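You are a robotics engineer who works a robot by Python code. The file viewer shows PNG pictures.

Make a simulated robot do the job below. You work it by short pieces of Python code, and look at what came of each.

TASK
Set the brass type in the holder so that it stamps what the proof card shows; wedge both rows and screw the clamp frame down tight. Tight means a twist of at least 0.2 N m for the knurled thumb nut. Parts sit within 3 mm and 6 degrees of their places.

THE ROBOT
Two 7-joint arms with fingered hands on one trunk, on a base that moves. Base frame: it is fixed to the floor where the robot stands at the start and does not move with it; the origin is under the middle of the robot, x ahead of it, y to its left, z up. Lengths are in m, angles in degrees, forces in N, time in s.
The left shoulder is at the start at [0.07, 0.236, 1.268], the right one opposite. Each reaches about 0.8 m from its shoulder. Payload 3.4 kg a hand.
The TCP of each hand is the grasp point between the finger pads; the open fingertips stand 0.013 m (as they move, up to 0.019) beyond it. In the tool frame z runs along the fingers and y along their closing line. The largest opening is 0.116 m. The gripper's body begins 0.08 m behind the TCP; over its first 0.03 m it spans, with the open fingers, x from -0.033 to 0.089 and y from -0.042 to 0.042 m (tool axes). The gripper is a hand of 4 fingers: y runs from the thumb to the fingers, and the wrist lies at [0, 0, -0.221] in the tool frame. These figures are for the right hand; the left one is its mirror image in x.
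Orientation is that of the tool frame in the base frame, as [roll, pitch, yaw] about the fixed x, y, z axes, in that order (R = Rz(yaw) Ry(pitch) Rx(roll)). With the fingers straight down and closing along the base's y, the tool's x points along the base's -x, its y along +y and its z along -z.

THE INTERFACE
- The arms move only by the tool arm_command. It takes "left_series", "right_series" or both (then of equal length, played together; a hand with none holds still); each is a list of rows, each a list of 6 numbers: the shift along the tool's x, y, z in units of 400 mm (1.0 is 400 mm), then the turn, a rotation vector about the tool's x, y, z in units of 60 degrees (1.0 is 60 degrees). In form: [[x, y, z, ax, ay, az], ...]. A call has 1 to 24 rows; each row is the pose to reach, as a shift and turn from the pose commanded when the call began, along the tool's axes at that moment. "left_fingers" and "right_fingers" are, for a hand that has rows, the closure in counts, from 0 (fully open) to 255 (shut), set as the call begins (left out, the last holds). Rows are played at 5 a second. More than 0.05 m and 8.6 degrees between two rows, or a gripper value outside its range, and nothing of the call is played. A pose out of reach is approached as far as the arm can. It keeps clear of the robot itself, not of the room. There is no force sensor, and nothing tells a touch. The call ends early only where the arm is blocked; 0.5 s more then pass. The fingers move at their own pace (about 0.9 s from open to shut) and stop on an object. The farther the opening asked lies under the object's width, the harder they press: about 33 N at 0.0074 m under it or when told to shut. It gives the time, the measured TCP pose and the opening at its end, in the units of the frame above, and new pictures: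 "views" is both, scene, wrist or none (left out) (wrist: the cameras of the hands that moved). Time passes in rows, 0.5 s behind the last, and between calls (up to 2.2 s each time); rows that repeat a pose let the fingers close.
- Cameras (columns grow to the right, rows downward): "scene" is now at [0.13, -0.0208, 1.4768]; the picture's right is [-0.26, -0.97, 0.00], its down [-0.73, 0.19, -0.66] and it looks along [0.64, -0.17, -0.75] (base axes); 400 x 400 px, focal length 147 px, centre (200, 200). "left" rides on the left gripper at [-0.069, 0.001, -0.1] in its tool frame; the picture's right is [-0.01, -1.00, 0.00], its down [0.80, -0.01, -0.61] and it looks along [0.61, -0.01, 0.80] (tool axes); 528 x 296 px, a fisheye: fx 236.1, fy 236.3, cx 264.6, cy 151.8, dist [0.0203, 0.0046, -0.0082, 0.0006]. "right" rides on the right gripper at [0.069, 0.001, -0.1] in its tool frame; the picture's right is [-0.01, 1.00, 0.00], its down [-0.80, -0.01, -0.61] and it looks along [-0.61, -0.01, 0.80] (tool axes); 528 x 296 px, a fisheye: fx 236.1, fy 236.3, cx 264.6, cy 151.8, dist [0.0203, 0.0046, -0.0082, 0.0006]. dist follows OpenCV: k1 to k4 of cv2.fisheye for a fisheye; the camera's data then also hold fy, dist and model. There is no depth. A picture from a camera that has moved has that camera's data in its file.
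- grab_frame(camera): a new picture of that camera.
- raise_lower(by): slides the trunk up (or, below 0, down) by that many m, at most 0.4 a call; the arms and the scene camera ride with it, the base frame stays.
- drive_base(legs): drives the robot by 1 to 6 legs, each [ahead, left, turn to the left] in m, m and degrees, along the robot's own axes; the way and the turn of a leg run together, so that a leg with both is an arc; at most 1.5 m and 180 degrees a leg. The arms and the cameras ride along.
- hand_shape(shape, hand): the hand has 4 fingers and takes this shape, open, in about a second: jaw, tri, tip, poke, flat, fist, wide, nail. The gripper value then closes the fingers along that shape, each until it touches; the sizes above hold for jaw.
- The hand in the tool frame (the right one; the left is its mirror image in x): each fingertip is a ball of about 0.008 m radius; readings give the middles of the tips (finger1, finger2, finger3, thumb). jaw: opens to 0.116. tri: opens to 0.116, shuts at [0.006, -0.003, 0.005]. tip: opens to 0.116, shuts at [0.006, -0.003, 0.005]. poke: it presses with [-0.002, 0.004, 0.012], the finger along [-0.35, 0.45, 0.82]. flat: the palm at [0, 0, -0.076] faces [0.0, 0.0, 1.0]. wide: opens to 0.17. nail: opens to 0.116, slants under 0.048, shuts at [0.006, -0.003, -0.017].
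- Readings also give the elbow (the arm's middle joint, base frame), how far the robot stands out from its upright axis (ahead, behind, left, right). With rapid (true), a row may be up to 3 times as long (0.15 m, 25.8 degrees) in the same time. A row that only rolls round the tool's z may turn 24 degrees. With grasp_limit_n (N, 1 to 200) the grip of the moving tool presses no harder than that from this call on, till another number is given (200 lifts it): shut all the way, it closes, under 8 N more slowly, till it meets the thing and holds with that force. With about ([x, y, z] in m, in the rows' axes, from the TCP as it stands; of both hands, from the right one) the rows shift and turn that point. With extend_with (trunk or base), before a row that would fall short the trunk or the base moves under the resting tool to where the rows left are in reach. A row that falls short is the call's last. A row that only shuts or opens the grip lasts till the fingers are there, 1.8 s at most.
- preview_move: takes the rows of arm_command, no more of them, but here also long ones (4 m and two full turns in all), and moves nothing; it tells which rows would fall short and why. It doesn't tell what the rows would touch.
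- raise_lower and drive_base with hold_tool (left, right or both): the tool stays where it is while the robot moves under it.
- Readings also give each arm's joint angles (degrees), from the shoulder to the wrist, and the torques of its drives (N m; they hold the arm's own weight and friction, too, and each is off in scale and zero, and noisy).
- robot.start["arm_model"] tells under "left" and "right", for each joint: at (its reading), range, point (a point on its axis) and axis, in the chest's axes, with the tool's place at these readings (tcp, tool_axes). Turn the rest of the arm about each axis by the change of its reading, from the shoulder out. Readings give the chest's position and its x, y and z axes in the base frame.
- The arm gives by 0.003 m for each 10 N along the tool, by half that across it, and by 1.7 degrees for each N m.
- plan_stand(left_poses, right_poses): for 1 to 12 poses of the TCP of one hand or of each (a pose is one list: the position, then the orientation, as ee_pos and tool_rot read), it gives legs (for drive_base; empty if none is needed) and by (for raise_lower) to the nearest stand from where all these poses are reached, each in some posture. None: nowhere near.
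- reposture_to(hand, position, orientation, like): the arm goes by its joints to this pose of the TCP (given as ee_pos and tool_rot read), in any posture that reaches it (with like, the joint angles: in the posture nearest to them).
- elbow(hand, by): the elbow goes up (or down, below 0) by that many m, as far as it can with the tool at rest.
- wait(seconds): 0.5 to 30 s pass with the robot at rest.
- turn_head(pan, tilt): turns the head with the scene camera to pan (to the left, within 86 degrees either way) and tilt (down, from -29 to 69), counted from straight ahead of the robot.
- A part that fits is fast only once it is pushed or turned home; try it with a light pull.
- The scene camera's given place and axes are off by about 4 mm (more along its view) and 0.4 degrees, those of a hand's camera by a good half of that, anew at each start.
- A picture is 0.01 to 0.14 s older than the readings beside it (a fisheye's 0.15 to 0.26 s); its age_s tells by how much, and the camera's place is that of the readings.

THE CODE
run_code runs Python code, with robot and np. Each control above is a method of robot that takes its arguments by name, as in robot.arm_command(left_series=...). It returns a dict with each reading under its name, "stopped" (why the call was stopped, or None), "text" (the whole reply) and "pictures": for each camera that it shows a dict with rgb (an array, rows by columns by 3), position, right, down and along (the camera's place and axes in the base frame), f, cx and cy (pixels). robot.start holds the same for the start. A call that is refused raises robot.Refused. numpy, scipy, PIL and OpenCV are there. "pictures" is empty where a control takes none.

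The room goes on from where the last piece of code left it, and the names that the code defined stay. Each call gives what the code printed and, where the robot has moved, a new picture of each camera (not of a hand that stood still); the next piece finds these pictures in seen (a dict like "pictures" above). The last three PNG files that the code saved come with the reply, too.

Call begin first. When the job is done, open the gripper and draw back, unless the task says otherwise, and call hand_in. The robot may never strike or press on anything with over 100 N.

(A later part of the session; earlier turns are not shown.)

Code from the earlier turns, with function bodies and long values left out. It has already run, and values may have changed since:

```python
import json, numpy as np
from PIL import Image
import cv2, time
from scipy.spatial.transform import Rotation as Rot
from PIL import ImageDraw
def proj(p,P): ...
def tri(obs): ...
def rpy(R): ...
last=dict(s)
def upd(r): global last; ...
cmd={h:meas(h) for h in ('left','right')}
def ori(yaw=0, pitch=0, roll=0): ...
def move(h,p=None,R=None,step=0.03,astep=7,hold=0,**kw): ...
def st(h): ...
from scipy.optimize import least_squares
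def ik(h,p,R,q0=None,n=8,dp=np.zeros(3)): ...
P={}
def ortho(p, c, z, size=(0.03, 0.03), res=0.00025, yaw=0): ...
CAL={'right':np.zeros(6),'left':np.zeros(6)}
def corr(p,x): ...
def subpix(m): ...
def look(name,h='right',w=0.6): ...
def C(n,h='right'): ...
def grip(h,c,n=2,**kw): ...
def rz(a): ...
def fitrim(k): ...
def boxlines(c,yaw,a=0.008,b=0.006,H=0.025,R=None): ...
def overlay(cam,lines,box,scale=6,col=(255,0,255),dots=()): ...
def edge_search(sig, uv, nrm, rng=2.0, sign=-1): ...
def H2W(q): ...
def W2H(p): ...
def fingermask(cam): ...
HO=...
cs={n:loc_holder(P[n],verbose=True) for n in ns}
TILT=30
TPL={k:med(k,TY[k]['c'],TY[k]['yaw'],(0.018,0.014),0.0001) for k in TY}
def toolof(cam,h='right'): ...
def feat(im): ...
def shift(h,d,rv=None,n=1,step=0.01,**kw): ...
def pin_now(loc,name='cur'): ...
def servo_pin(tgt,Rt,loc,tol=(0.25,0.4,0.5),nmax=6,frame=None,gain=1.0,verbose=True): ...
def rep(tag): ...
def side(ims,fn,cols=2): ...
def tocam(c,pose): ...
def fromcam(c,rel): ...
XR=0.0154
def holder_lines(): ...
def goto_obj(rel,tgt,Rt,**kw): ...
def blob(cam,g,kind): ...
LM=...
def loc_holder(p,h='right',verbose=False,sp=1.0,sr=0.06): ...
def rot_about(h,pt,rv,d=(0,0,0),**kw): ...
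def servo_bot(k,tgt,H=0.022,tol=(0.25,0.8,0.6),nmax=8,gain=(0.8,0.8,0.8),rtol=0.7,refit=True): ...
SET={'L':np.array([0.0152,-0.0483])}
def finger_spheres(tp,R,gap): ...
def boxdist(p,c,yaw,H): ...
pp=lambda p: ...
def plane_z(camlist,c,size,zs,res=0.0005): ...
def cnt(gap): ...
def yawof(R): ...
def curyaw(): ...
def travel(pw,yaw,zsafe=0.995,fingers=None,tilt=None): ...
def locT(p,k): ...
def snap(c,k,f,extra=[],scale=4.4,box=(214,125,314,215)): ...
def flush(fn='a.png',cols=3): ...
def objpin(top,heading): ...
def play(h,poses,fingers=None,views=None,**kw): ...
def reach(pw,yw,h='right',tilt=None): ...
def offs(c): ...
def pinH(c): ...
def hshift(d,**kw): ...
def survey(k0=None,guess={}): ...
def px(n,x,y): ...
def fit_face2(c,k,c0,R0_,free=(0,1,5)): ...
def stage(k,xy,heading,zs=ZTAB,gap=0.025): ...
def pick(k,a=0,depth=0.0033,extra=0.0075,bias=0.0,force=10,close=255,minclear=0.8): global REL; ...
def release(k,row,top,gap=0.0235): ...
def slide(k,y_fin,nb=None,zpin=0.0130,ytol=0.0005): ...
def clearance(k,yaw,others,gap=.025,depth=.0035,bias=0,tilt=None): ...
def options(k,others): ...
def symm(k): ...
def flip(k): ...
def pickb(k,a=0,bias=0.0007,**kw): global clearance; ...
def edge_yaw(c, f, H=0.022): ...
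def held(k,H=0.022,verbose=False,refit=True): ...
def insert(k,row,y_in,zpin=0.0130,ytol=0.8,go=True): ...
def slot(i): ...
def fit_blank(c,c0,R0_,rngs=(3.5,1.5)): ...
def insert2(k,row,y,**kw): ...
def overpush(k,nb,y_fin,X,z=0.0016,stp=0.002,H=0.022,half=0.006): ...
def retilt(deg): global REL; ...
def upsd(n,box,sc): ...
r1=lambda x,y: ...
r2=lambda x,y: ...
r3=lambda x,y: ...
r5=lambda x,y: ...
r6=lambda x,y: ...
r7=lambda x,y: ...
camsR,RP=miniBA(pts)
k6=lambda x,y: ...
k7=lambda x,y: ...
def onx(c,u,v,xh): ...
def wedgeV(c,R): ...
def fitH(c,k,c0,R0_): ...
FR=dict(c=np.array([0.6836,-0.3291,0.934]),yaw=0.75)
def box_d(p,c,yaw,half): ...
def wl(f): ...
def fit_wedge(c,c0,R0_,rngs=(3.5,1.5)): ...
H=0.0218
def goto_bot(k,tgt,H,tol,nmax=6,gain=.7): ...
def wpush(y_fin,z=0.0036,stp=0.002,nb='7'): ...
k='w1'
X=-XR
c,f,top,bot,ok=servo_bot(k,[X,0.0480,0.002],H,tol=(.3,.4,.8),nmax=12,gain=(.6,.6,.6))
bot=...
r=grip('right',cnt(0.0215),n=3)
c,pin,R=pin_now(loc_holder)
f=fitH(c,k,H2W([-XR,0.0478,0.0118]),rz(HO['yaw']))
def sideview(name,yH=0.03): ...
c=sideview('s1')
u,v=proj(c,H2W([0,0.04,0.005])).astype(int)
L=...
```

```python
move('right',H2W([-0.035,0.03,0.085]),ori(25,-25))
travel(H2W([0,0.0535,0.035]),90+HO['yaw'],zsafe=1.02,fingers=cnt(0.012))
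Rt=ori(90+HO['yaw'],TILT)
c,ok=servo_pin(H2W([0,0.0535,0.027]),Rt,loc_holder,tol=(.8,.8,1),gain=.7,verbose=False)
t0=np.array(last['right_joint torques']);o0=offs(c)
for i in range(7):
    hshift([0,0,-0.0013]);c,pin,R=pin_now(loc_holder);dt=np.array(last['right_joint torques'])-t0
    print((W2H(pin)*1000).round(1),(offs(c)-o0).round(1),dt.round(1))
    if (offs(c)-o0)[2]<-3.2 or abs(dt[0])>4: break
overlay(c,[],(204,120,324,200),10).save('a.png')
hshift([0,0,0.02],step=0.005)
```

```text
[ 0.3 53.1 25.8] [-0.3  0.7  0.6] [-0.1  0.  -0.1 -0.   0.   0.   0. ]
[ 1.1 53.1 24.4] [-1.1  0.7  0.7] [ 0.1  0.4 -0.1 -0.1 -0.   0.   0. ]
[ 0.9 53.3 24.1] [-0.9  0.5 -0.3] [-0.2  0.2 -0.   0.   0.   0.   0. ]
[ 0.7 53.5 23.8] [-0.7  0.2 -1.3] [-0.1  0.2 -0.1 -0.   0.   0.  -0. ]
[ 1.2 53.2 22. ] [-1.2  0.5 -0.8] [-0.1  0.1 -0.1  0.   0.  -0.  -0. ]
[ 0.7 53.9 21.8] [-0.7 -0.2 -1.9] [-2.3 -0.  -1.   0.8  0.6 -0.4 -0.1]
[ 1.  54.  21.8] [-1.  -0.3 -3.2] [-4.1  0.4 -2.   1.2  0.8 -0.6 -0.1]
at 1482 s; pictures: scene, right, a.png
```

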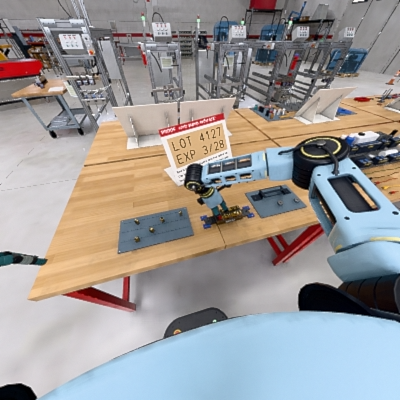

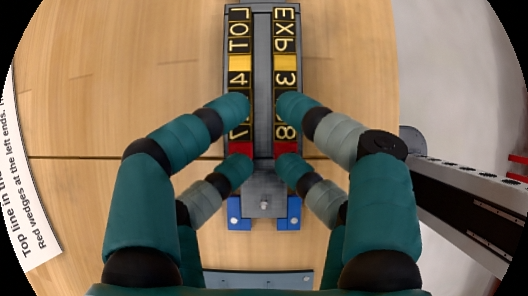

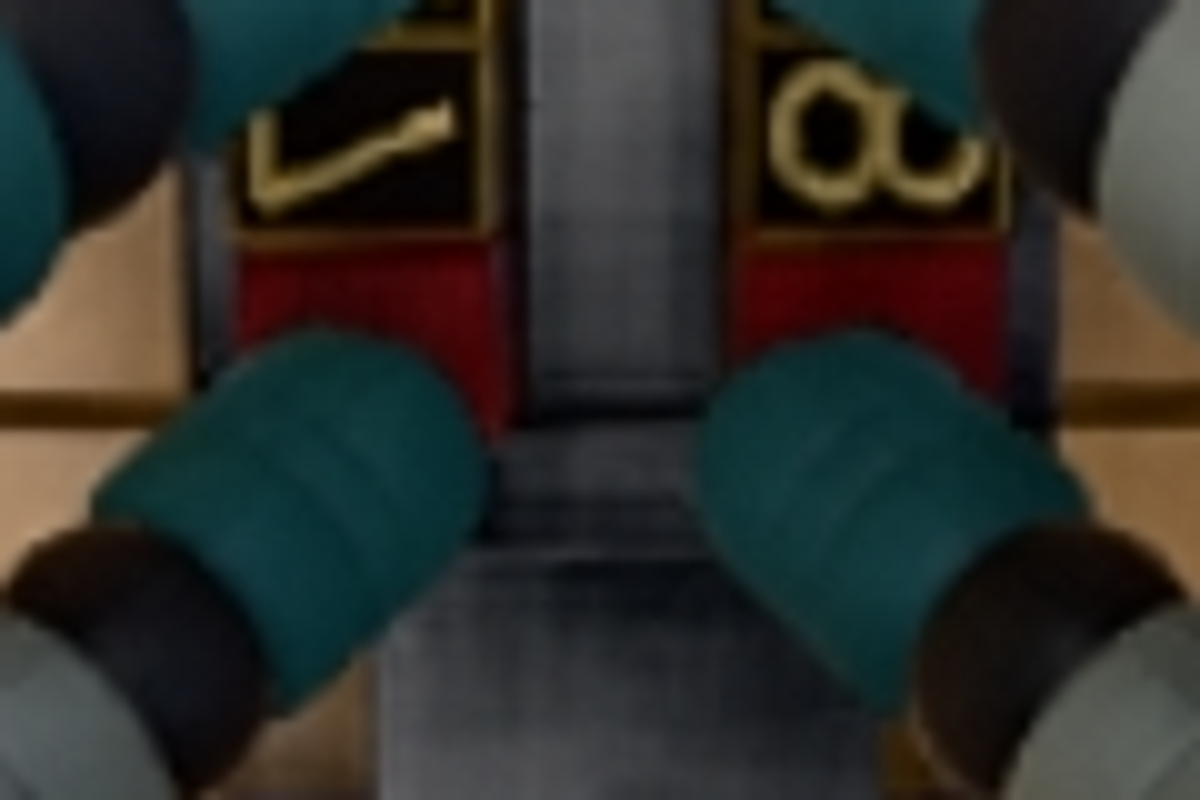

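```python
def grid(im,size,res,step=5):
    M=Image.fromarray(im);D=ImageDraw.Draw(M);hh,w=im.shape[:2]
    for m in range(-120,121,step):
        X_=(w-1)/2+m/1000/res;Y_=(hh-1)/2+m/1000/res
        D.line([(X_,0),(X_,8)],fill=(0,255,0));D.line([(0,Y_),(8,Y_)],fill=(0,255,0))
        if m%10==0: D.text((X_+2,8),str(-m),fill=(255,255,0));D.text((10,Y_-5),str(-m),fill=(255,255,0))
    return M
a=grid(ortho(camsR['r3'],FR['c'],0.934,(0.066,0.156),0.00012,FR['yaw']),0,0.00012)
c0=corr(P['r0'],CAL['right'])
b=grid(ortho(c0,FR['c'],0.9106,(0.066,0.234),0.00018,FR['yaw']),0,0.00018)
M=Image.new('RGB',(1300,930));M.paste(a,(0,0));M.paste(b,(0,555));M.save('a.png')
o_=ortho(camsR['r3'],FR['c'],0.934,(0.066,0.10),0.0001,FR['yaw']).astype(float);pr_=(o_[...,2]-o_[...,0]).mean(1);g=np.gradient(pr_)
print([(round(-(i-329.5)*.1,1),round(g[i],1)) for i in range(2,658) if abs(g[i])>0.8 and abs(g[i])>=np.abs(g[max(0,i-8):i+9]).max()])
# plane view of the front of the frame
c7r=camsR['r7'];ys=np.arange(-0.12,0.12,0.00018)[::-1];zs_=np.arange(0.94,0.90,-0.00018)
ims=[]
for xx in (-0.02,-0.0286):
    G=np.stack(np.broadcast_arrays(xx,ys[None,:],0*zs_[:,None]),-1)@rz(FR['yaw']).T+[FR['c'][0],FR['c'][1],0];G[...,2]=zs_[:,None];uv=proj(c7r,G).astype(np.float32)
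    ims.append(np.clip(cv2.remap(c7r['rgb'],uv[...,0],uv[...,1],cv2.INTER_CUBIC)*1.8,0,255).astype(np.uint8))
grid(np.vstack(ims),0,0.00018).save('b.png')
```

```text
[(29.0, np.float64(-1.0)), (24.6, np.float64(1.0)), (6.4, np.float64(-0.9)), (-6.2, np.float64(0.8)), (-24.9, np.float64(-0.8))]
at 1482 s; pictures: a.png, b.png
```

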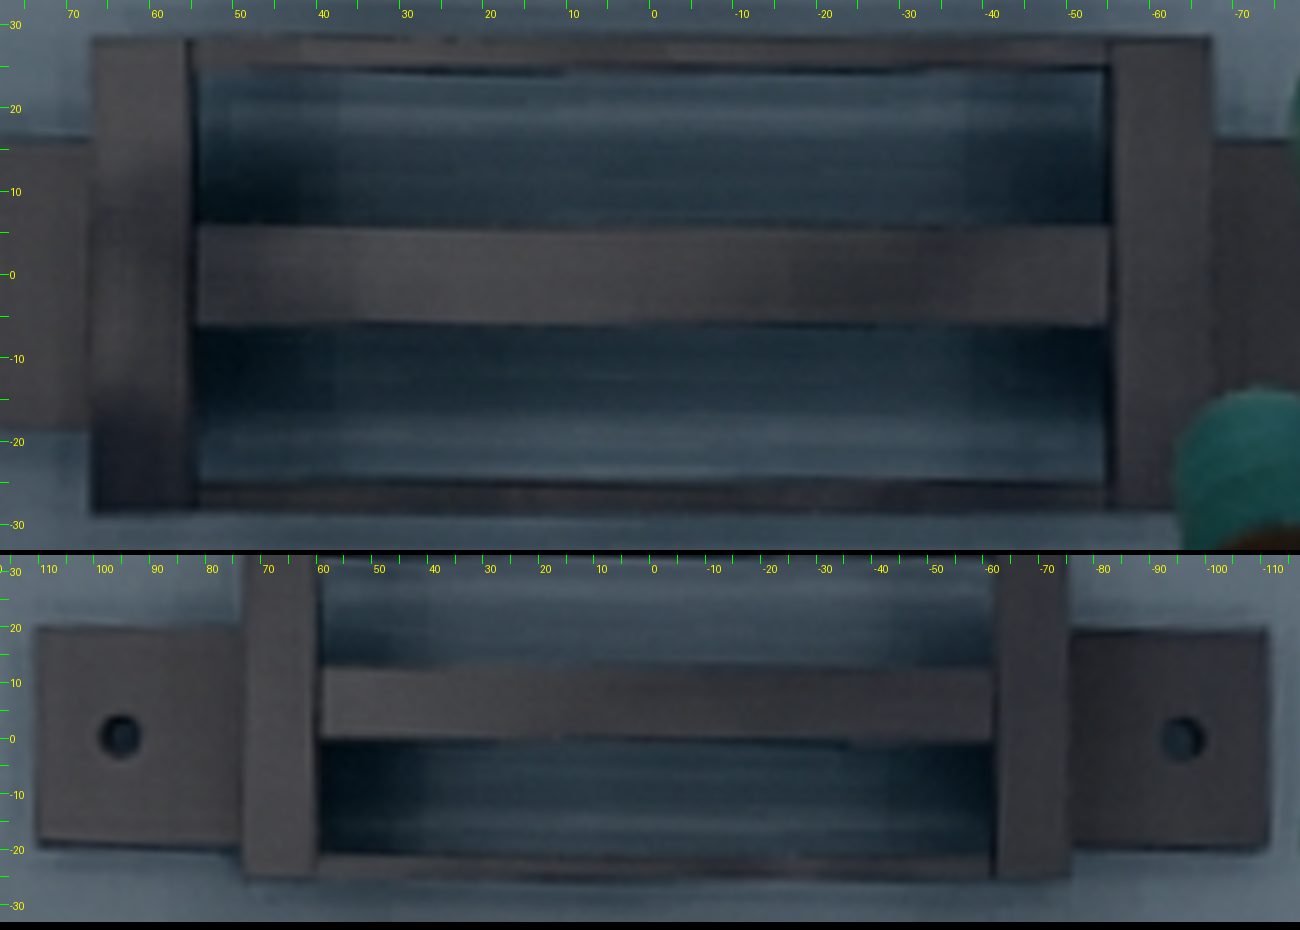

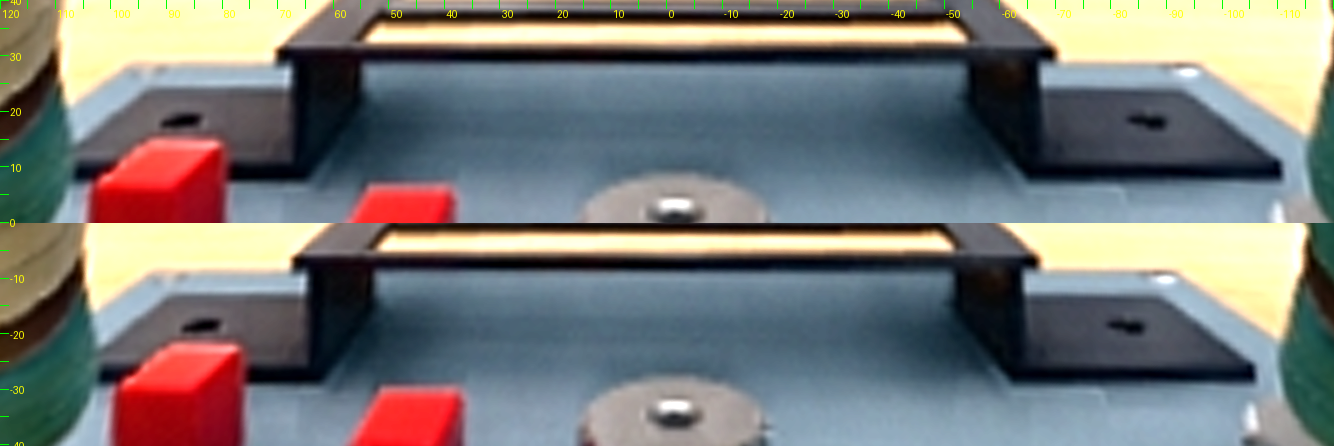

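```python
travel(H2W([0,0,0.07]),150,zsafe=1.0,fingers=0)
obsS={k:[] for k in SET}
for n,p,R in [('f1',H2W([0,0.0,0.055]),ori(180,37)),('f2',H2W([0,-0.02,0.05]),ori(90,37)),('f3',H2W([0,0.02,0.05]),ori(90,30))]:
    move('right',p,R);look(n);c=loc_holder(P[n],verbose=True);cs[n]=c;fm=fingermask(c)
    for k in SET:
        if k[0] in 'bw': continue
        g=H2W([*SET[k],0.012]);uv=proj(c,g).astype(int)
        if fm[uv[1]-6:uv[1]+7,uv[0]-6:uv[0]+7].any(): continue
        f=fitH(c,k,g,rz(HO['yaw']))
        if f[2]>.85: obsS[k].append((c,*proj(c,f[0])))
for k,o in obsS.items():
    if len(o)>=2: X_,rs=tri(o);print(k,(W2H(X_)*1000).round(2),len(o),np.abs(rs).max())
im=ortho(cs['f1'],H2W([0,0,0]),HO['c'][2]+.012,(0.07,0.132),0.0001,HO['yaw'])
side([Image.fromarray(im),Image.fromarray(np.ascontiguousarray(im[:,::-1]))],'a.png',1)
```

```text
loc n 284 48 dx [ 0.43 -0.66  0.47  0.01  0.01  0.02] []
loc n 290 48 dx [ 1.01  1.33 -0.19 -0.03  0.02  0.  ] [('sBR', [0.08, 0.02]), ('sFR', [0.02, -0.08])]
loc n 291 48 dx [ 0.48 -1.2   0.47 -0.03 -0.    0.04] [('sBL', [0.06, -0.29]), ('sFL', [-0.15, -0.29]), ('rB', [1.26, 2.98]), ('rF', [-1.07, 2.81])]
L [ 15.22 -48.25  15.95] 3 0.1
E [-15.21 -48.1   15.29] 3 0.1
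X [-15.12 -36.09  15.61] 3 0.1
O [ 15.25 -35.89  16.02] 3 0.1
T [ 15.38 -24.09  16.33] 3 0.1
P [-14.85 -24.34  16.02] 3 0.2
4 [15.23 -0.81 16.93] 3 0.2
3 [-14.67  -0.96  17.03] 3 0.3
/ [-15.25  10.75  16.94] 3 0.3
1 [15.14 10.71 16.86] 3 0.2
2b [14.92 22.48 17.63] 3 0.3
2a [-15.55  22.63  16.93] 3 0.2
8 [-15.3   34.17  17.18] 3 0.3
7 [15.13 34.06 17.43] 3 0.3
at 1493 s; pictures: scene, right, a.png
```

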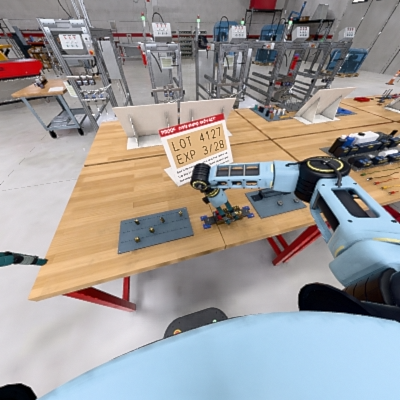

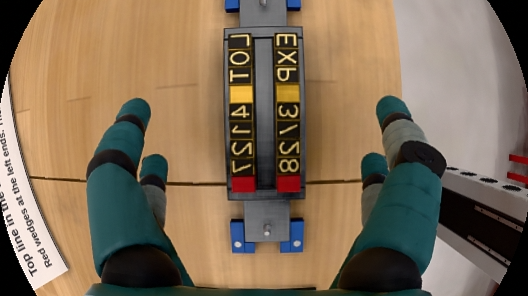

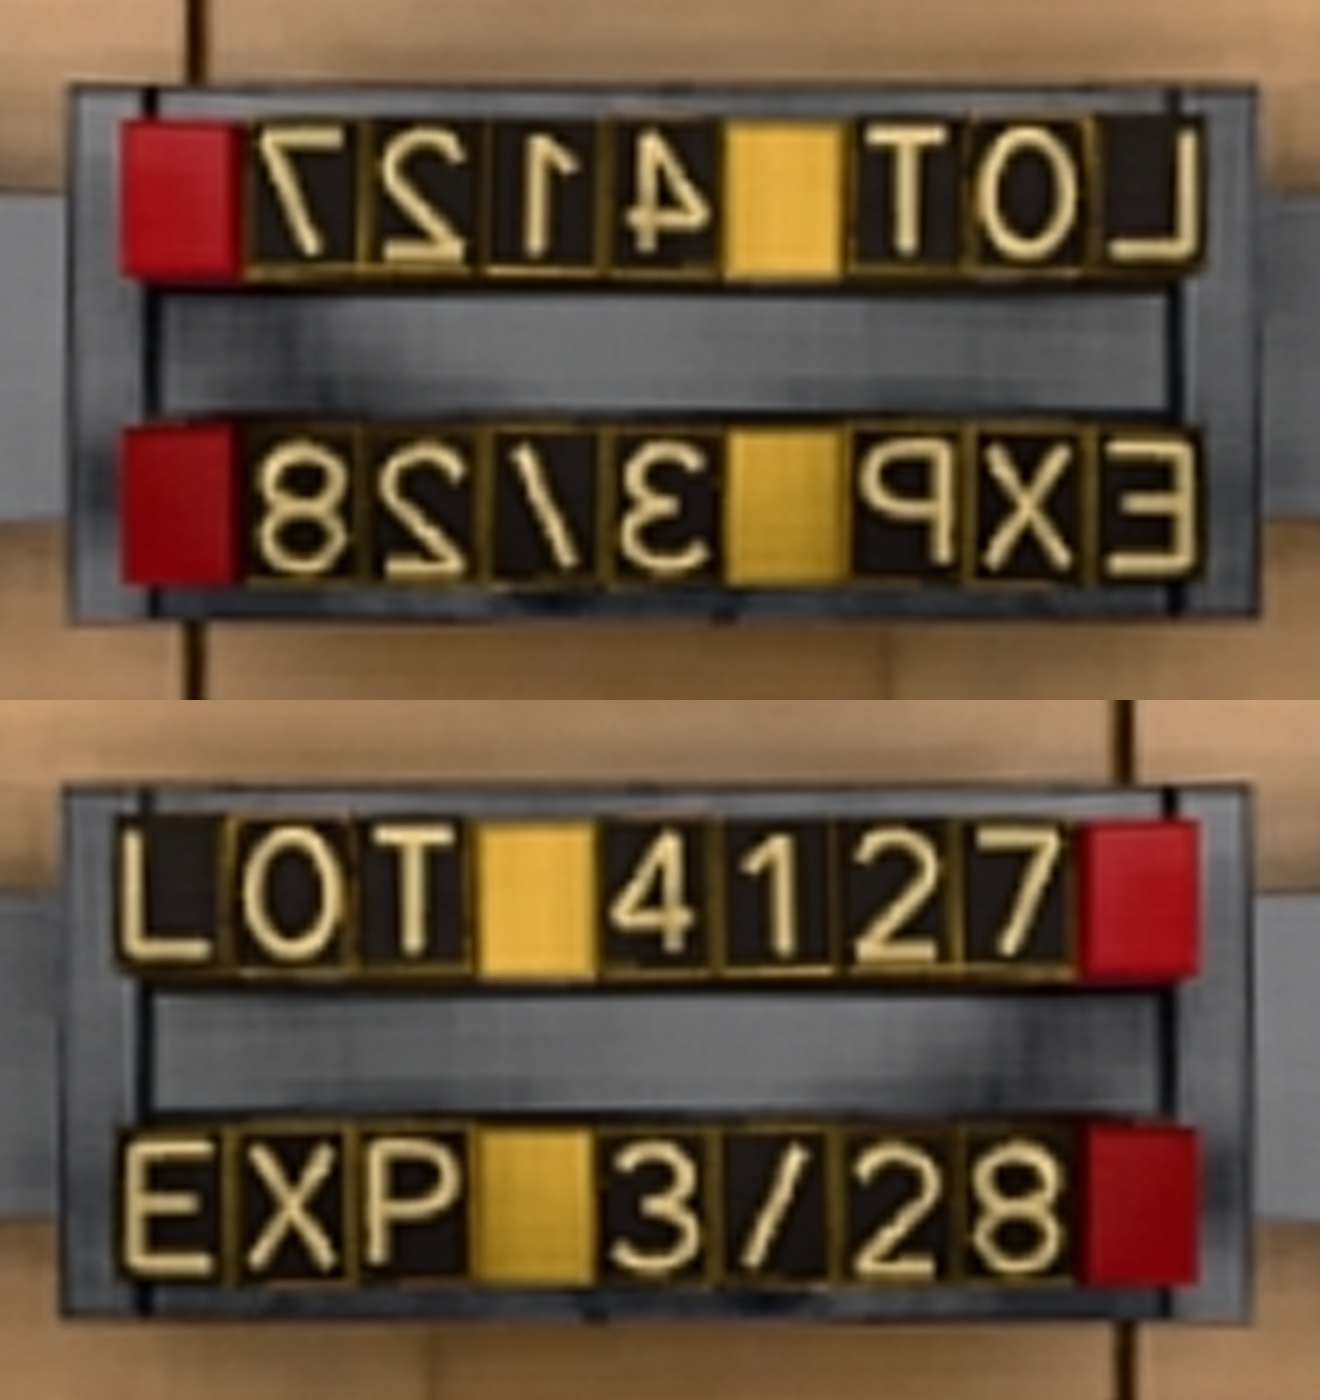

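```python
LM={k:v for k,v in LM.items() if k[0]=='s'}
GL={}
for n in ('f1','f2','f3'):
    c=loc_holder(P[n]);cs[n]=c
    for k in SET:
        if k[0] in 'bw': continue
        f=fitH(c,k,H2W([*SET[k],0.012]),rz(HO['yaw']));GL.setdefault(k,[]).append(W2H(f[0]))
for k in GL: print(k,(np.mean(GL[k],0)*1000).round(2),(np.ptp(GL[k],axis=0)*1000).round(2));GL[k]=np.mean(GL[k],0)
# frame model: origin at top-plate centre; (point, outward normal, thickness)
def frame_model():
    E_=[]
    for s_ in (1,-1):
        for y in np.arange(-.064,.0641,.002): E_.append(([s_*.0289,y,0],[s_,0,0],.0023,'o'))
        for y in np.arange(-.05,.0501,.002):
            E_.append(([s_*.0247,y,0],[-s_,0,0],.0023,'w'));E_.append(([s_*.0063,y,0],[s_,0,0],.0023,'w'))
        for sx in (1,-1):
            for xx in np.arange(.022,.0281,.001): E_.append(([sx*xx,s_*.0673,0],[0,s_,0],.0023,'e'))
            for y in np.arange(.085,.1081,.002): E_.append(([sx*.0197,s_*y,-.0235],[sx,0,0],.0033,'ear'))
        for xx in np.arange(-.017,.0171,.002): E_.append(([xx,s_*.1103,-.0235],[0,s_,0],.0033,'earend'))
        for sx in (1,-1):
            for xx in np.arange(.009,.0221,.001): E_.append(([sx*xx,s_*.055,0],[0,-s_,0],.0023,'we'))
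    return [np.array([e[i] for e in E_]) for i in range(4)]
FQ,FN,FT,FK=frame_model()
def frame_sil(c,pose,kinds):
    m=np.isin(FK,kinds);Q=FQ[m].copy();N=FN[m];T=FT[m];K=FK[m]
    cl=(c['position']-pose[0])@pose[1];facing=np.sum((cl-Q)*N,1)>0;Q[facing,2]-=T[facing]
    keep=~(((K=='we')|(K=='e'))&facing&(K=='we'))
    # ears hidden under the plate
    t_=(0-Q[:,2])/(cl[2]-Q[:,2]);hit=Q+t_[:,None]*(cl-Q);keep&=~(np.char.startswith(K,'ear')&(np.abs(hit[:,1])<.070))
    return Q[keep],N[keep],K[keep]
def fit_frame(c,pose,kinds=('o','w','e','ear','earend','we'),pri=(2,2,1,.3,.3,1),rngs=(4,2,1.2),verbose=True,sig=None):
    if sig is None: sig=c['rgb'].astype(float).mean(2)
    fm=fingermask(c) if False else None;x=np.zeros(6)
    ps=lambda x:(pose[0]+pose[1]@x[:3]/1000,pose[1]@Rot.from_rotvec(x[3:],degrees=True).as_matrix())
    for rng in rngs:
        p_,R=ps(x);Q,N,K=frame_sil(c,(p_,R),kinds);Wp=p_+Q@R.T;uv=proj(c,Wp)
        d=proj(c,Wp+np.cross(N,[0,0,1])@R.T*1e-4)-uv;d/=np.linalg.norm(d,axis=1)[:,None];n=np.c_[d[:,1],-d[:,0]];n*=np.sign(np.sum(n*(proj(c,Wp+N@R.T*1e-4)-uv),1))[:,None]
        off,g=edge_search(sig,uv,n,rng,+1);q=uv+off[:,None]*n
        qi=np.clip(np.round(uv).astype(int),0,[527,295]);ok=(g>6)&(uv[:,1]>4)&(uv[:,1]<280)&~HM[qi[:,1],qi[:,0]]
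        def f(x):
            p_,R=ps(x);r=np.sum((proj(c,p_+Q[ok]@R.T)-q[ok])*n[ok],1)
            return np.r_[np.sign(r)*np.sqrt(2*(np.sqrt(1+(r/.25)**2)-1))*.25/.6,x/pri]
        o=least_squares(f,x);x=o.x
    p_,R=ps(x);r=np.sum((proj(c,p_+Q[ok]@R.T)-q[ok])*n[ok],1)
    if verbose: print('frame fit',x.round(2),{k:(int((K[ok]==k).sum()),round(float(np.median(r[K[ok]==k])),2)) for k in set(K[ok].tolist())})
    return ps(x)
def frame_lines(pose):
    L=[];W_=lambda q:pose[0]+pose[1]@np.array(q)
    for xx in (.0289,.0247,.0063):
        for s_ in (1,-1): L.append((W_([s_*xx,-.055 if xx<.028 else -.0673,0]),W_([s_*xx,.055 if xx<.028 else .0673,0])))
    for s_ in (1,-1):
        for yy in (.055,.0673): L.append((W_([-.0289,s_*yy,0]),W_([.0289,s_*yy,0])))
        L.append((W_([-.0197,s_*.1103,-.0235]),W_([.0197,s_*.1103,-.0235])))
        a=np.linspace(0,2*np.pi,13);q=[W_([.004*np.cos(t_),s_*.0957+.004*np.sin(t_),-.0235]) for t_ in a];L+=list(zip(q[:-1],q[1:]))
    return L
def handmask(c):
    # project the finger chains roughly: teal/grey/black links, by colour plus dilation
    return cv2.dilate(fingermask(c).astype(np.uint8),np.ones((5,5),np.uint8))>0
upd(robot.hand_shape(shape='jaw',hand='right'))
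move('right',H2W([0,0,0.1]),ori(90,0));move('right',[FR['c'][0],FR['c'][1],1.03],ori(90+FR['yaw'],0),fingers=cnt(0.072))
move('right',FR['c']+[0,0,0.025],step=0.015);look('cur');c=C('cur');st('right')
HM=np.zeros((296,528),bool);HM[85:,:]=False
tp,R=toolof(c)
def geo_mask(c,gap):
    tp,R=toolof(c);M=np.zeros((296,528),np.uint8)
    for sx in (1,-1):
        for sy in (1,-1):
            b=np.array([sx*.019,sy*(gap/2+.008),.005]);kn=np.array([sx*.019,sy*(gap/4+.042),-.04]);base=np.array([sx*.019,sy*.035,-.09])
            for a_,b_,r0_,r1_ in ((b,kn,.010,.013),(kn,base,.013,.014)):
                for t_ in np.linspace(0,1,10):
                    p=tp+R@(a_+(b_-a_)*t_);u,v=proj(c,p);rad=236*np.arcsin(min(.9,(r0_+(r1_-r0_)*t_)/np.linalg.norm(p-c['position'])))
                    cv2.circle(M,(int(u),int(v)),int(rad)+1,1,-1)
    M[283:]=1;return M>0
HM=geo_mask(c,last['right_finger_gap'])
fp=fit_frame(c,(FR['c'],rz(FR['yaw'])),pri=(2,2,1,.1,.1,1));print(fp[0],rpy(fp[1]))
c2=dict(c);c2['rgb']=np.where(HM[...,None],c['rgb']//2+[60,0,0],c['rgb']).astype(np.uint8)
overlay(c2,frame_lines(fp),(114,0,414,296),4).save('a.png')
```

```text
L [ 15.68 -49.18  12.  ] [0.13 0.29 0.  ]
E [-15.5  -48.83  12.  ] [0.09 0.26 0.  ]
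X [-15.42 -36.63  12.  ] [0.06 0.24 0.  ]
O [ 15.72 -36.5   12.  ] [0.01 0.23 0.  ]
T [ 15.9  -24.42  12.  ] [0.14 0.25 0.  ]
P [-15.18 -24.64  12.  ] [0.14 0.15 0.  ]
4 [15.81 -0.45 12.  ] [0.13 0.26 0.  ]
3 [-15.08  -0.6   12.  ] [0.15 0.25 0.  ]
/ [-15.67  11.5   12.  ] [0.21 0.22 0.  ]
1 [15.71 11.45 12.  ] [0.26 0.29 0.  ]
2b [15.57 23.74 12.  ] [0.09 0.31 0.  ]
2a [-15.98  23.76  12.  ] [0.13 0.28 0.  ]
8 [-15.74  35.75  12.  ] [0.15 0.25 0.  ]
7 [15.77 35.7  12.  ] [0.22 0.3  0.  ]
right pos [ 0.6815 -0.3316  0.9588] err [-2.1 -2.5 -0.2] [ 0.2  -0.2  -0.15] gap 0.0718 q [76.9, 48.6, -84.3, 34.5, -91.2, 80.3, -15.4] t 1502.0
frame fit [-0.36 -0.   -1.04  0.16 -0.    0.06] {'we': (4, 0.43), 'earend': (18, -0.3), 'w': (156, 0.0), 'o': (130, 0.1), 'e': (18, 0.0), 'ear': (10, -0.25)}
[ 0.6832 -0.3291  0.933 ] [ 0.1618 -0.0001  0.8116]
at 1502 s; pictures: scene, right, a.png
```

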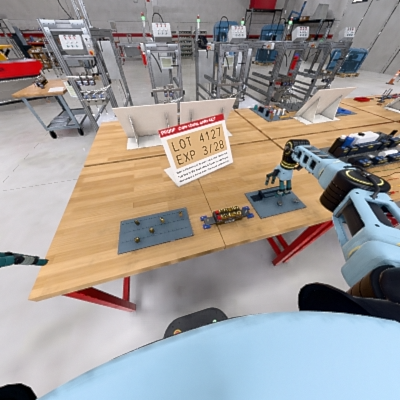

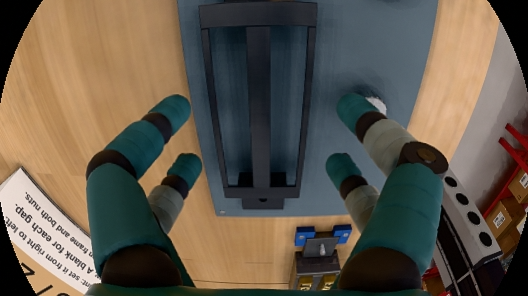

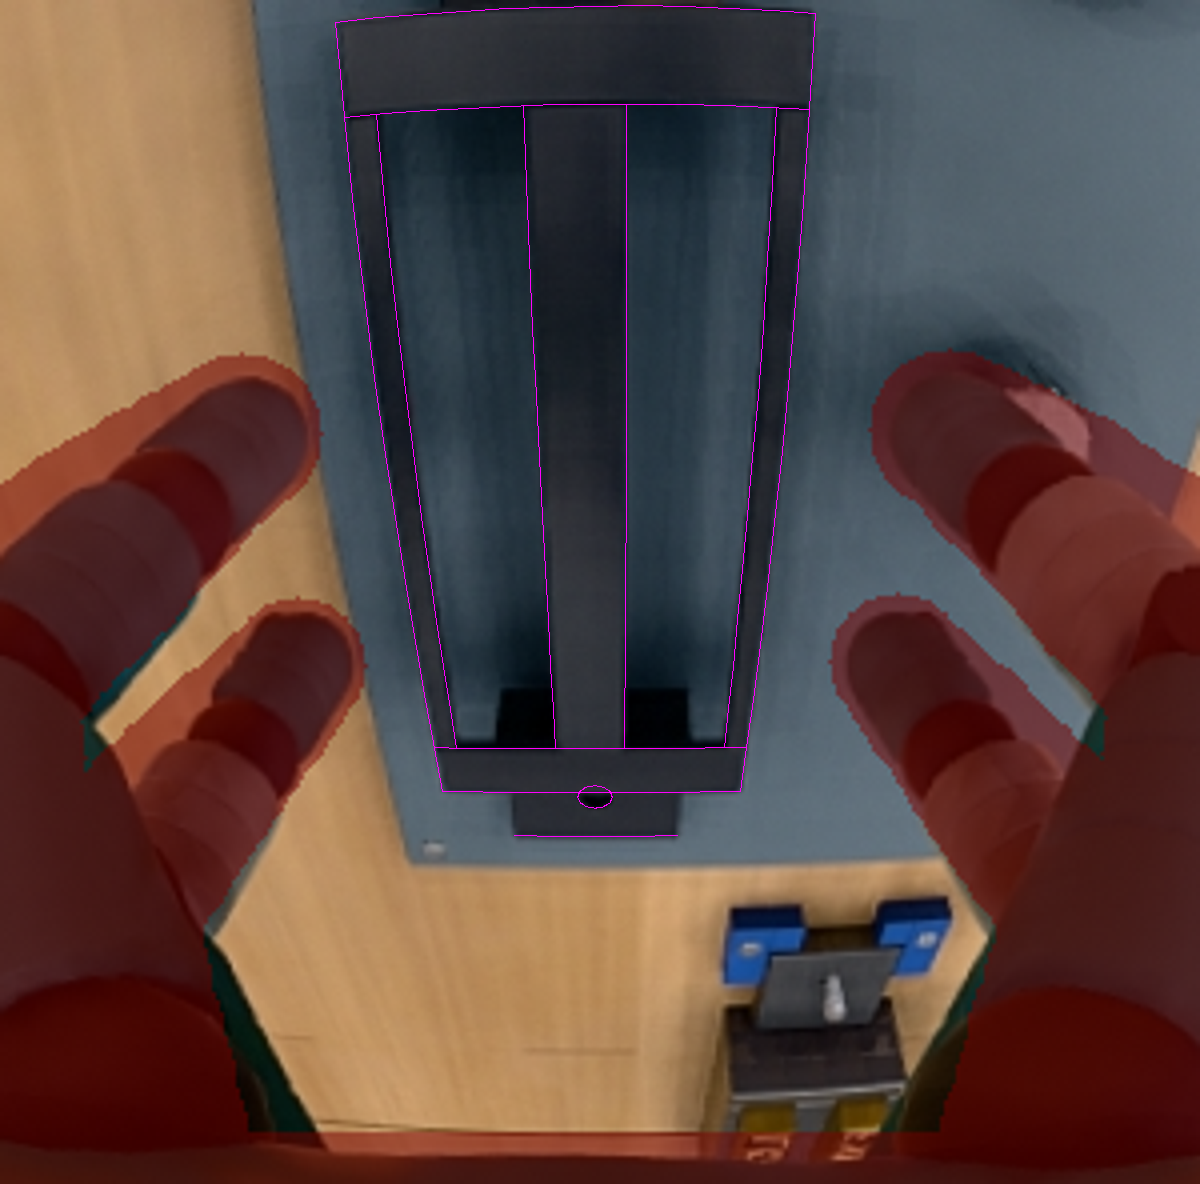

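```python
FP=(np.array([0.6834,-0.3291,0.9337]),rz(0.78))
def servo_tcp_frame(dz,tol,nmax=7):
    for i in range(nmax):
        look('cur');c=C('cur');fp=fit_frame(c,FP,pri=(2,2,.6,.05,.05,1),verbose=False);tp,R=toolof(c)
        e=fp[0]+[0,0,dz]-tp;rv=Rot.from_matrix(ori(90+yawof(fp[1]),0)@R.T).as_rotvec(degrees=True);print((e*1000).round(2),rv.round(2),round(fp[0][2],4))
        if (np.all(np.abs(e)*1000<tol) and np.abs(rv).max()<.4) or i==nmax-1: return c,fp
        p,Rc=cmd['right'];move('right',p+np.where(np.abs(e)>.002,e,e*.7),Rot.from_rotvec(rv*(np.abs(rv)>.25),degrees=True).as_matrix()@Rc,step=0.006)
grip('right',cnt(0.068),n=2)
servo_tcp_frame(0.010,(1,1,1),3);c,fp=servo_tcp_frame(0.0028,(.6,1.2,.4))
r=grip('right',255,n=5,grasp_limit_n=20);print(r['right_finger_gap'],r['right_fingertips'])
look('cur');c=C('cur');HM=geo_mask(c,0.053);fp2=fit_frame(c,fp,pri=(2,2,1,.5,.5,1));tp,R=toolof(c);print((fp2[0]-tp)@R*1000,rpy(fp2[1]))
overlay(c,frame_lines(fp2),(114,0,414,296),4).save('a.png')
```

```text
[  1.75   1.45 -14.95] [-0.26  0.08 -0.08] 0.933
[-0.24 -0.2  -0.49] [ 0.18 -0.09 -0.12] 0.9342
[-0.2  -0.1  -7.75] [ 0.18 -0.09 -0.12] 0.9341
[-0.57  0.18  1.17] [ 0.29 -0.02 -0.1 ] 0.9333
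[-0.31 -0.02 -0.05] [-0.2   0.03 -0.11] 0.934
0.0518 [[0.0183, 0.0349, 0.0049], [-0.0193, 0.0337, 0.0033], [-0.0189, -0.0329, 0.0035], [0.0193, -0.0338, 0.0036]]
frame fit [-0.18 -0.08  0.19  0.24 -0.15 -0.07] {'we': (10, 0.12), 'earend': (18, -0.2), 'w': (141, 0.3), 'o': (85, 0.19), 'e': (14, 0.1), 'ear': (4, -0.15)}
[0.0847 0.5085 2.4927] [ 0.2799 -0.1486  0.5114]
at 1511 s; pictures: scene, right, a.png
```

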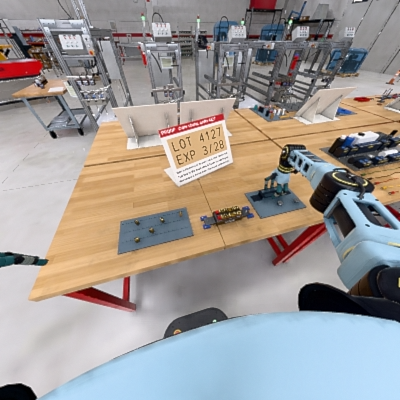

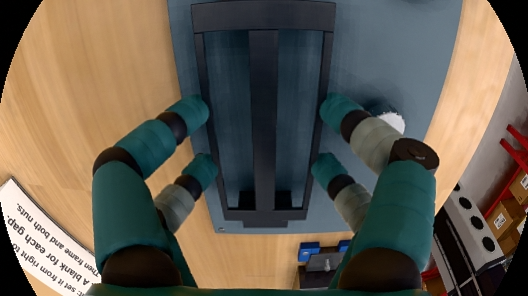

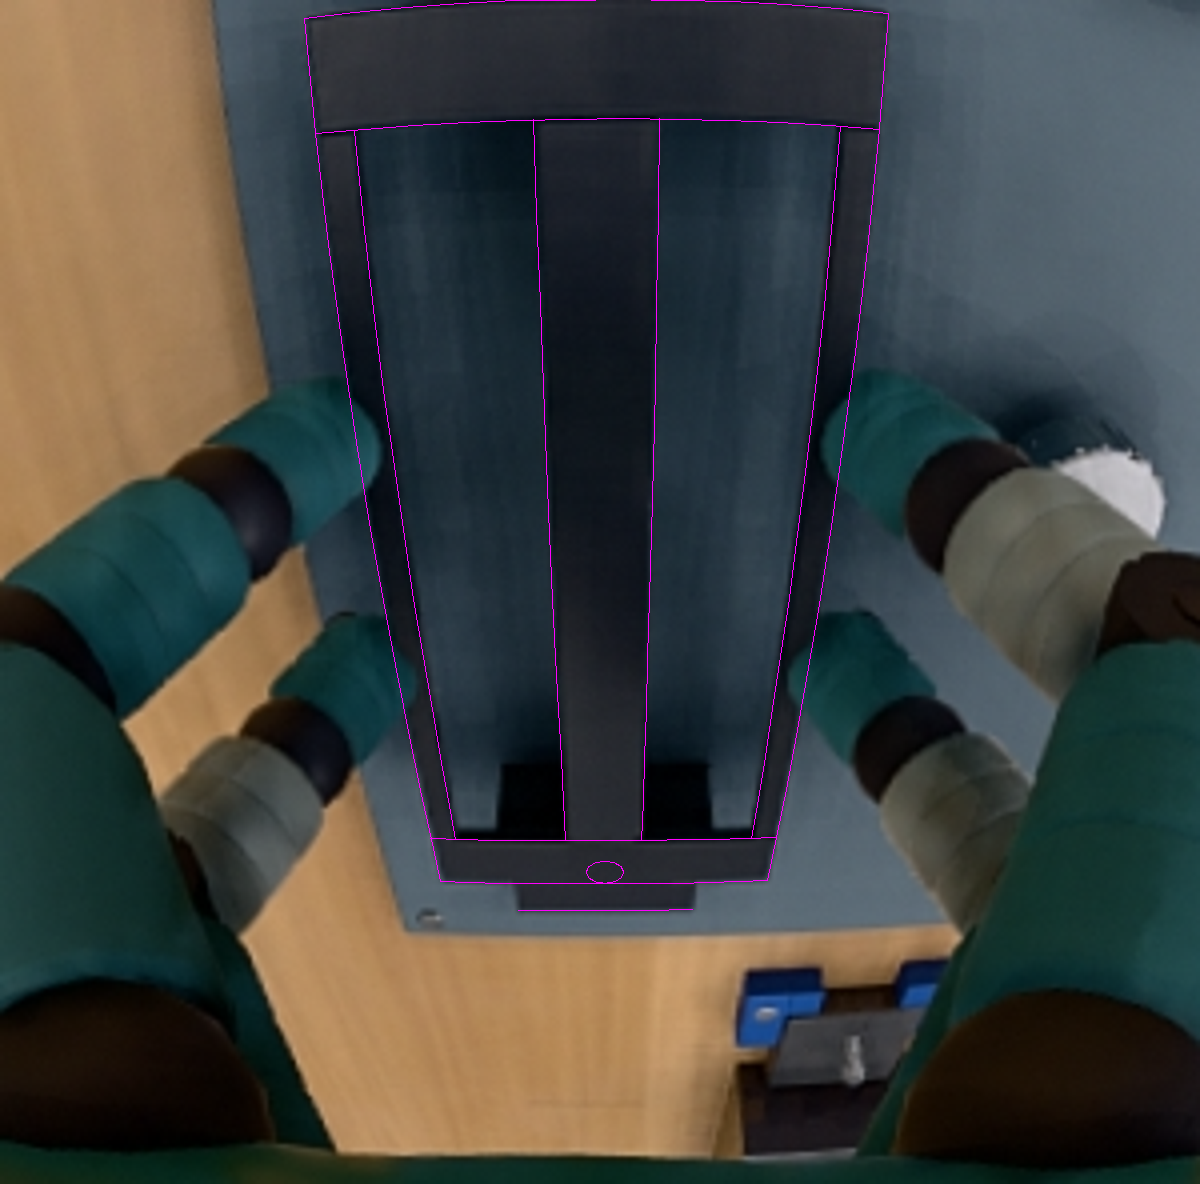

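```python
RELF=tocam(c,fp2)
shift('right',[0,0,0.008],step=0.003);look('cur');c=C('cur');fp=fit_frame(c,fromcam(c,RELF),pri=(2,2,1,.5,.5,1))
shift('right',[0,0,0.07],step=0.012)
move('right',[0.71,-0.09,1.0],ori(90+HO['yaw'],0),step=0.02);look('cur');c=C('cur');st('right')
fp=fit_frame(c,fromcam(c,RELF),pri=(2,2,1,.7,.7,1));tp,R=toolof(c);print((fp[0]-tp)@R*1000,rpy((R@ori(90,0).T).T@fp[1]))
overlay(c,frame_lines(fp),(114,0,414,296),4).save('a.png')
```

```text
frame fit [-0.   -0.02 -0.24 -0.25  0.07 -0.06] {'we': (18, 0.05), 'earend': (18, -0.11), 'w': (149, 0.3), 'o': (85, 0.2), 'e': (14, 0.09), 'ear': (4, -0.11)}
right pos [ 0.7084 -0.09    1.001 ] err [-1.6  0.   1. ] [ 0.1  -0.1   0.23] gap 0.0517 q [85.4, 41.8, -90.6, 68.7, -91.7, 85.2, 26.0] t 1517.9
frame fit [-0.02 -0.14 -0.27 -0.07 -0.   -0.08] {'we': (28, -0.0), 'earend': (18, -0.99), 'w': (177, 0.4), 'o': (86, 0.2), 'e': (14, 0.21), 'ear': (4, 0.0)}
[0.2201 0.5302 2.7665] [-0.0171 -0.1653 -0.2844]
at 1518 s; pictures: scene, right, a.png
```

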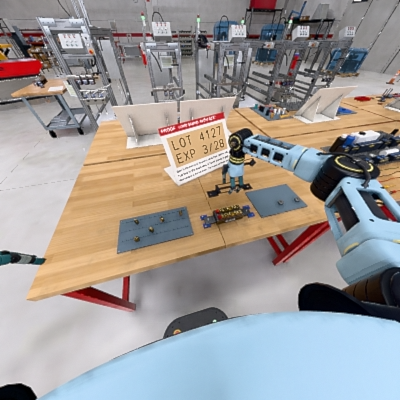

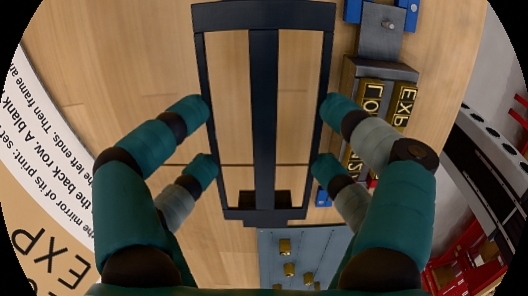

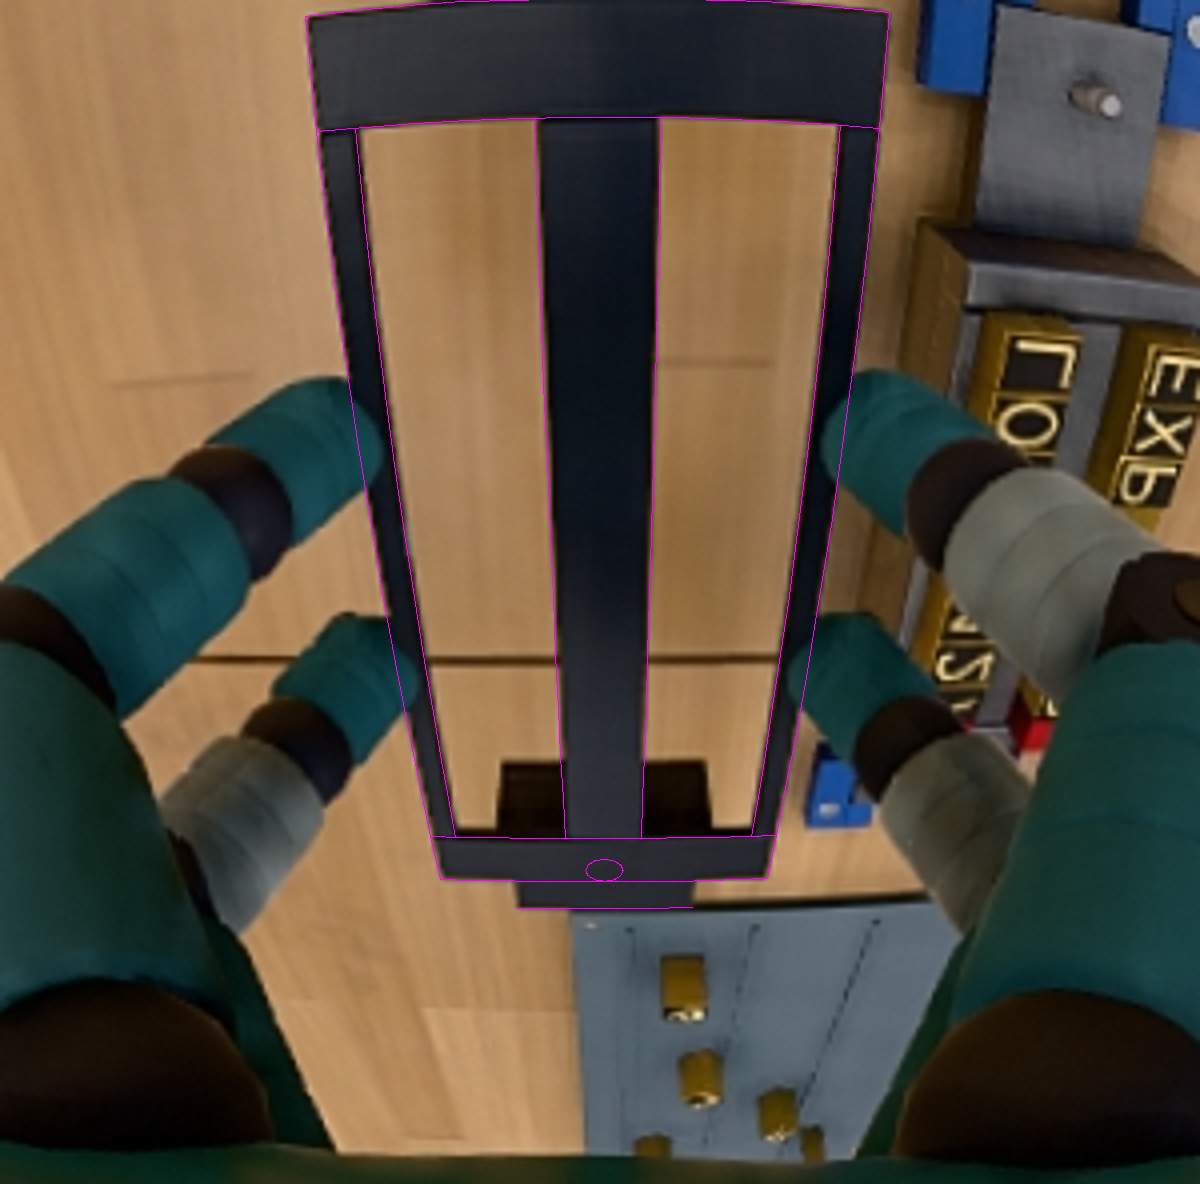

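```python
RELF=tocam(c,fp)
def frame_occ(c,pose,Wp):
    cl=(c['position']-pose[0])@pose[1];q=(Wp-pose[0])@pose[1]
    if q[2]>0: return False
    for z in (0,-.0023):
        if q[2]>z: continue
        h_=q+(z-q[2])/(cl[2]-q[2])*(cl-q)
        if abs(h_[0])<.0289 and abs(h_[1])<.0673 and not(.0063<abs(h_[0])<.0247 and abs(h_[1])<.055): return True
    return False
def loc_glyph(p,pose_rel=None,verbose=False):
    x=np.zeros(6)
    for it in range(2):
        cam=corr(p,CAL['right']+x);X=[];U=[];ks=[];pose=fromcam(cam,pose_rel) if pose_rel is not None else None;fm=fingermask(p)
        for k,gh in GL.items():
            g=H2W(gh);uv=proj(cam,g)
            if not(60<uv[0]<470 and 10<uv[1]<275): continue
            if fm[int(uv[1])-5:int(uv[1])+6,int(uv[0])-6:int(uv[0])+7].any(): continue
            if pose is not None and any(frame_occ(cam,pose,H2W(gh+np.array([a,b,0]))) for a in(-.006,.006) for b in (-.004,.004)): continue
            T=feat(cv2.resize(TPL[k][20:-20,20:-20],None,fx=.5,fy=.5,interpolation=cv2.INTER_AREA))
            I=feat(ortho(cam,g,g[2],(0.020,0.016),0.0002,HO['yaw']))
            di,dj,mx=subpix(cv2.matchTemplate(I,T,cv2.TM_CCOEFF_NORMED))
            if mx>0.75: X.append(g);ks.append(k);U.append(proj(cam,g+rz(HO['yaw'])@np.array([-di*.0002,-dj*.0002,0])))
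        for k,gh in LM.items():
            b=blob(cam,H2W(gh),'screw')
            if b is not None: X.append(H2W(gh));U.append(b[0]);ks.append(k)
        X=np.array(X);U=np.array(U)
        if len(X)==0: print('no landmarks');return cam
        o=least_squares(lambda x:np.r_[((proj(corr(p,CAL['right']+x),X)-U)/0.25).ravel(),x[:3]/0.8,x[3:]/0.07],x,loss='soft_l1');x=o.x
    if verbose: print('glyphs',ks,'max res',(np.abs(o.fun[:-6]).max()*.25).round(2),'dx',x.round(2))
    cm=corr(p,CAL['right']+x);cm['ng']=len(X);return cm
def frame_state(verbose=True):
    p=look('cur');c=loc_glyph(p,RELF);fp=fromcam(c,RELF);q=W2H(fp[0]);Rr_=rz(HO['yaw']).T@fp[1];c['tool']=toolof(c)
    if verbose: print('  frame',(q*1000).round(2),'rpy',rpy(Rr_).round(2),'n',c.get('ng'),'tq',last['right_joint torques'][:4])
    return c,fp,q,Rr_
def servo_frame(tgt,tol,rtol=(.4,.5,.2),nmax=8,gain=.65):
    for i in range(nmax):
        c,fp,q,Rr_=frame_state();e=np.asarray(tgt)-q;rv=Rot.from_matrix(Rr_.T).as_rotvec(degrees=True)
        if (np.all(np.abs(e)*1000<tol) and np.all(np.abs(rv)<rtol)): return c,fp,q,True
        if i==nmax-1: break
        rot_about('right',fp[0],rz(HO['yaw'])@(rv*(np.abs(rv)>np.array(rtol)*.7)*.8),rz(HO['yaw'])@np.where(np.abs(e)>.002,e,e*gain),step=0.005)
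    return c,fp,q,False
goto_obj(RELF,H2W([0,0,0.068]),rz(HO['yaw']),step=0.02)
goto_obj(RELF,H2W([0,0,0.045]),rz(HO['yaw']),step=0.008)
loc_glyph(look('cur'),RELF,True)
c,fp,q,ok=servo_frame([0,-0.0004,0.031],(.5,.5,1))
overlay(c,frame_lines(fp),(144,0,384,260),5).save('a.png')
```

```text
glyphs ['O', 'T', '4', '1', '2b', '2a', '8', '7', 'sBL'] max res 1.17 dx [ 0.26 -0.57 -0.22  0.02  0.04 -0.01]
  frame [-1.74 -0.39 45.54] rpy [ 0.21 -0.23 -0.17] n 9 tq [11.5, 0.35, 6.74, -0.01]
  frame [-0.47 -1.58 30.56] rpy [ 0.21 -0.09  0.44] n 15 tq [11.69, 0.61, 6.79, 0.07]
  frame [ 0.85 -0.96 31.12] rpy [ 0.22 -0.06 -0.17] n 15 tq [11.58, 0.53, 6.77, 0.1]
  frame [ 0.13 -0.1  30.87] rpy [ 0.09 -0.03 -0.24] n 13 tq [11.64, 0.57, 6.81, 0.06]
  frame [ 1.03 -0.67 31.46] rpy [ 0.11 -0.04 -0.18] n 14 tq [11.51, 0.4, 6.7, 0.07]
  frame [-0.71  0.09 31.79] rpy [0.19 0.06 0.38] n 13 tq [11.67, 0.67, 6.7, -0.11]
  frame [-0.48  0.58 30.68] rpy [ 0.09  0.14 -0.16] n 12 tq [11.68, 0.48, 6.71, 0.06]
  frame [-0.83 -0.88 30.37] rpy [ 0.18  0.15 -0.07] n 15 tq [11.72, 0.37, 6.73, 0.14]
at 1530 s; pictures: scene, right, a.png
```

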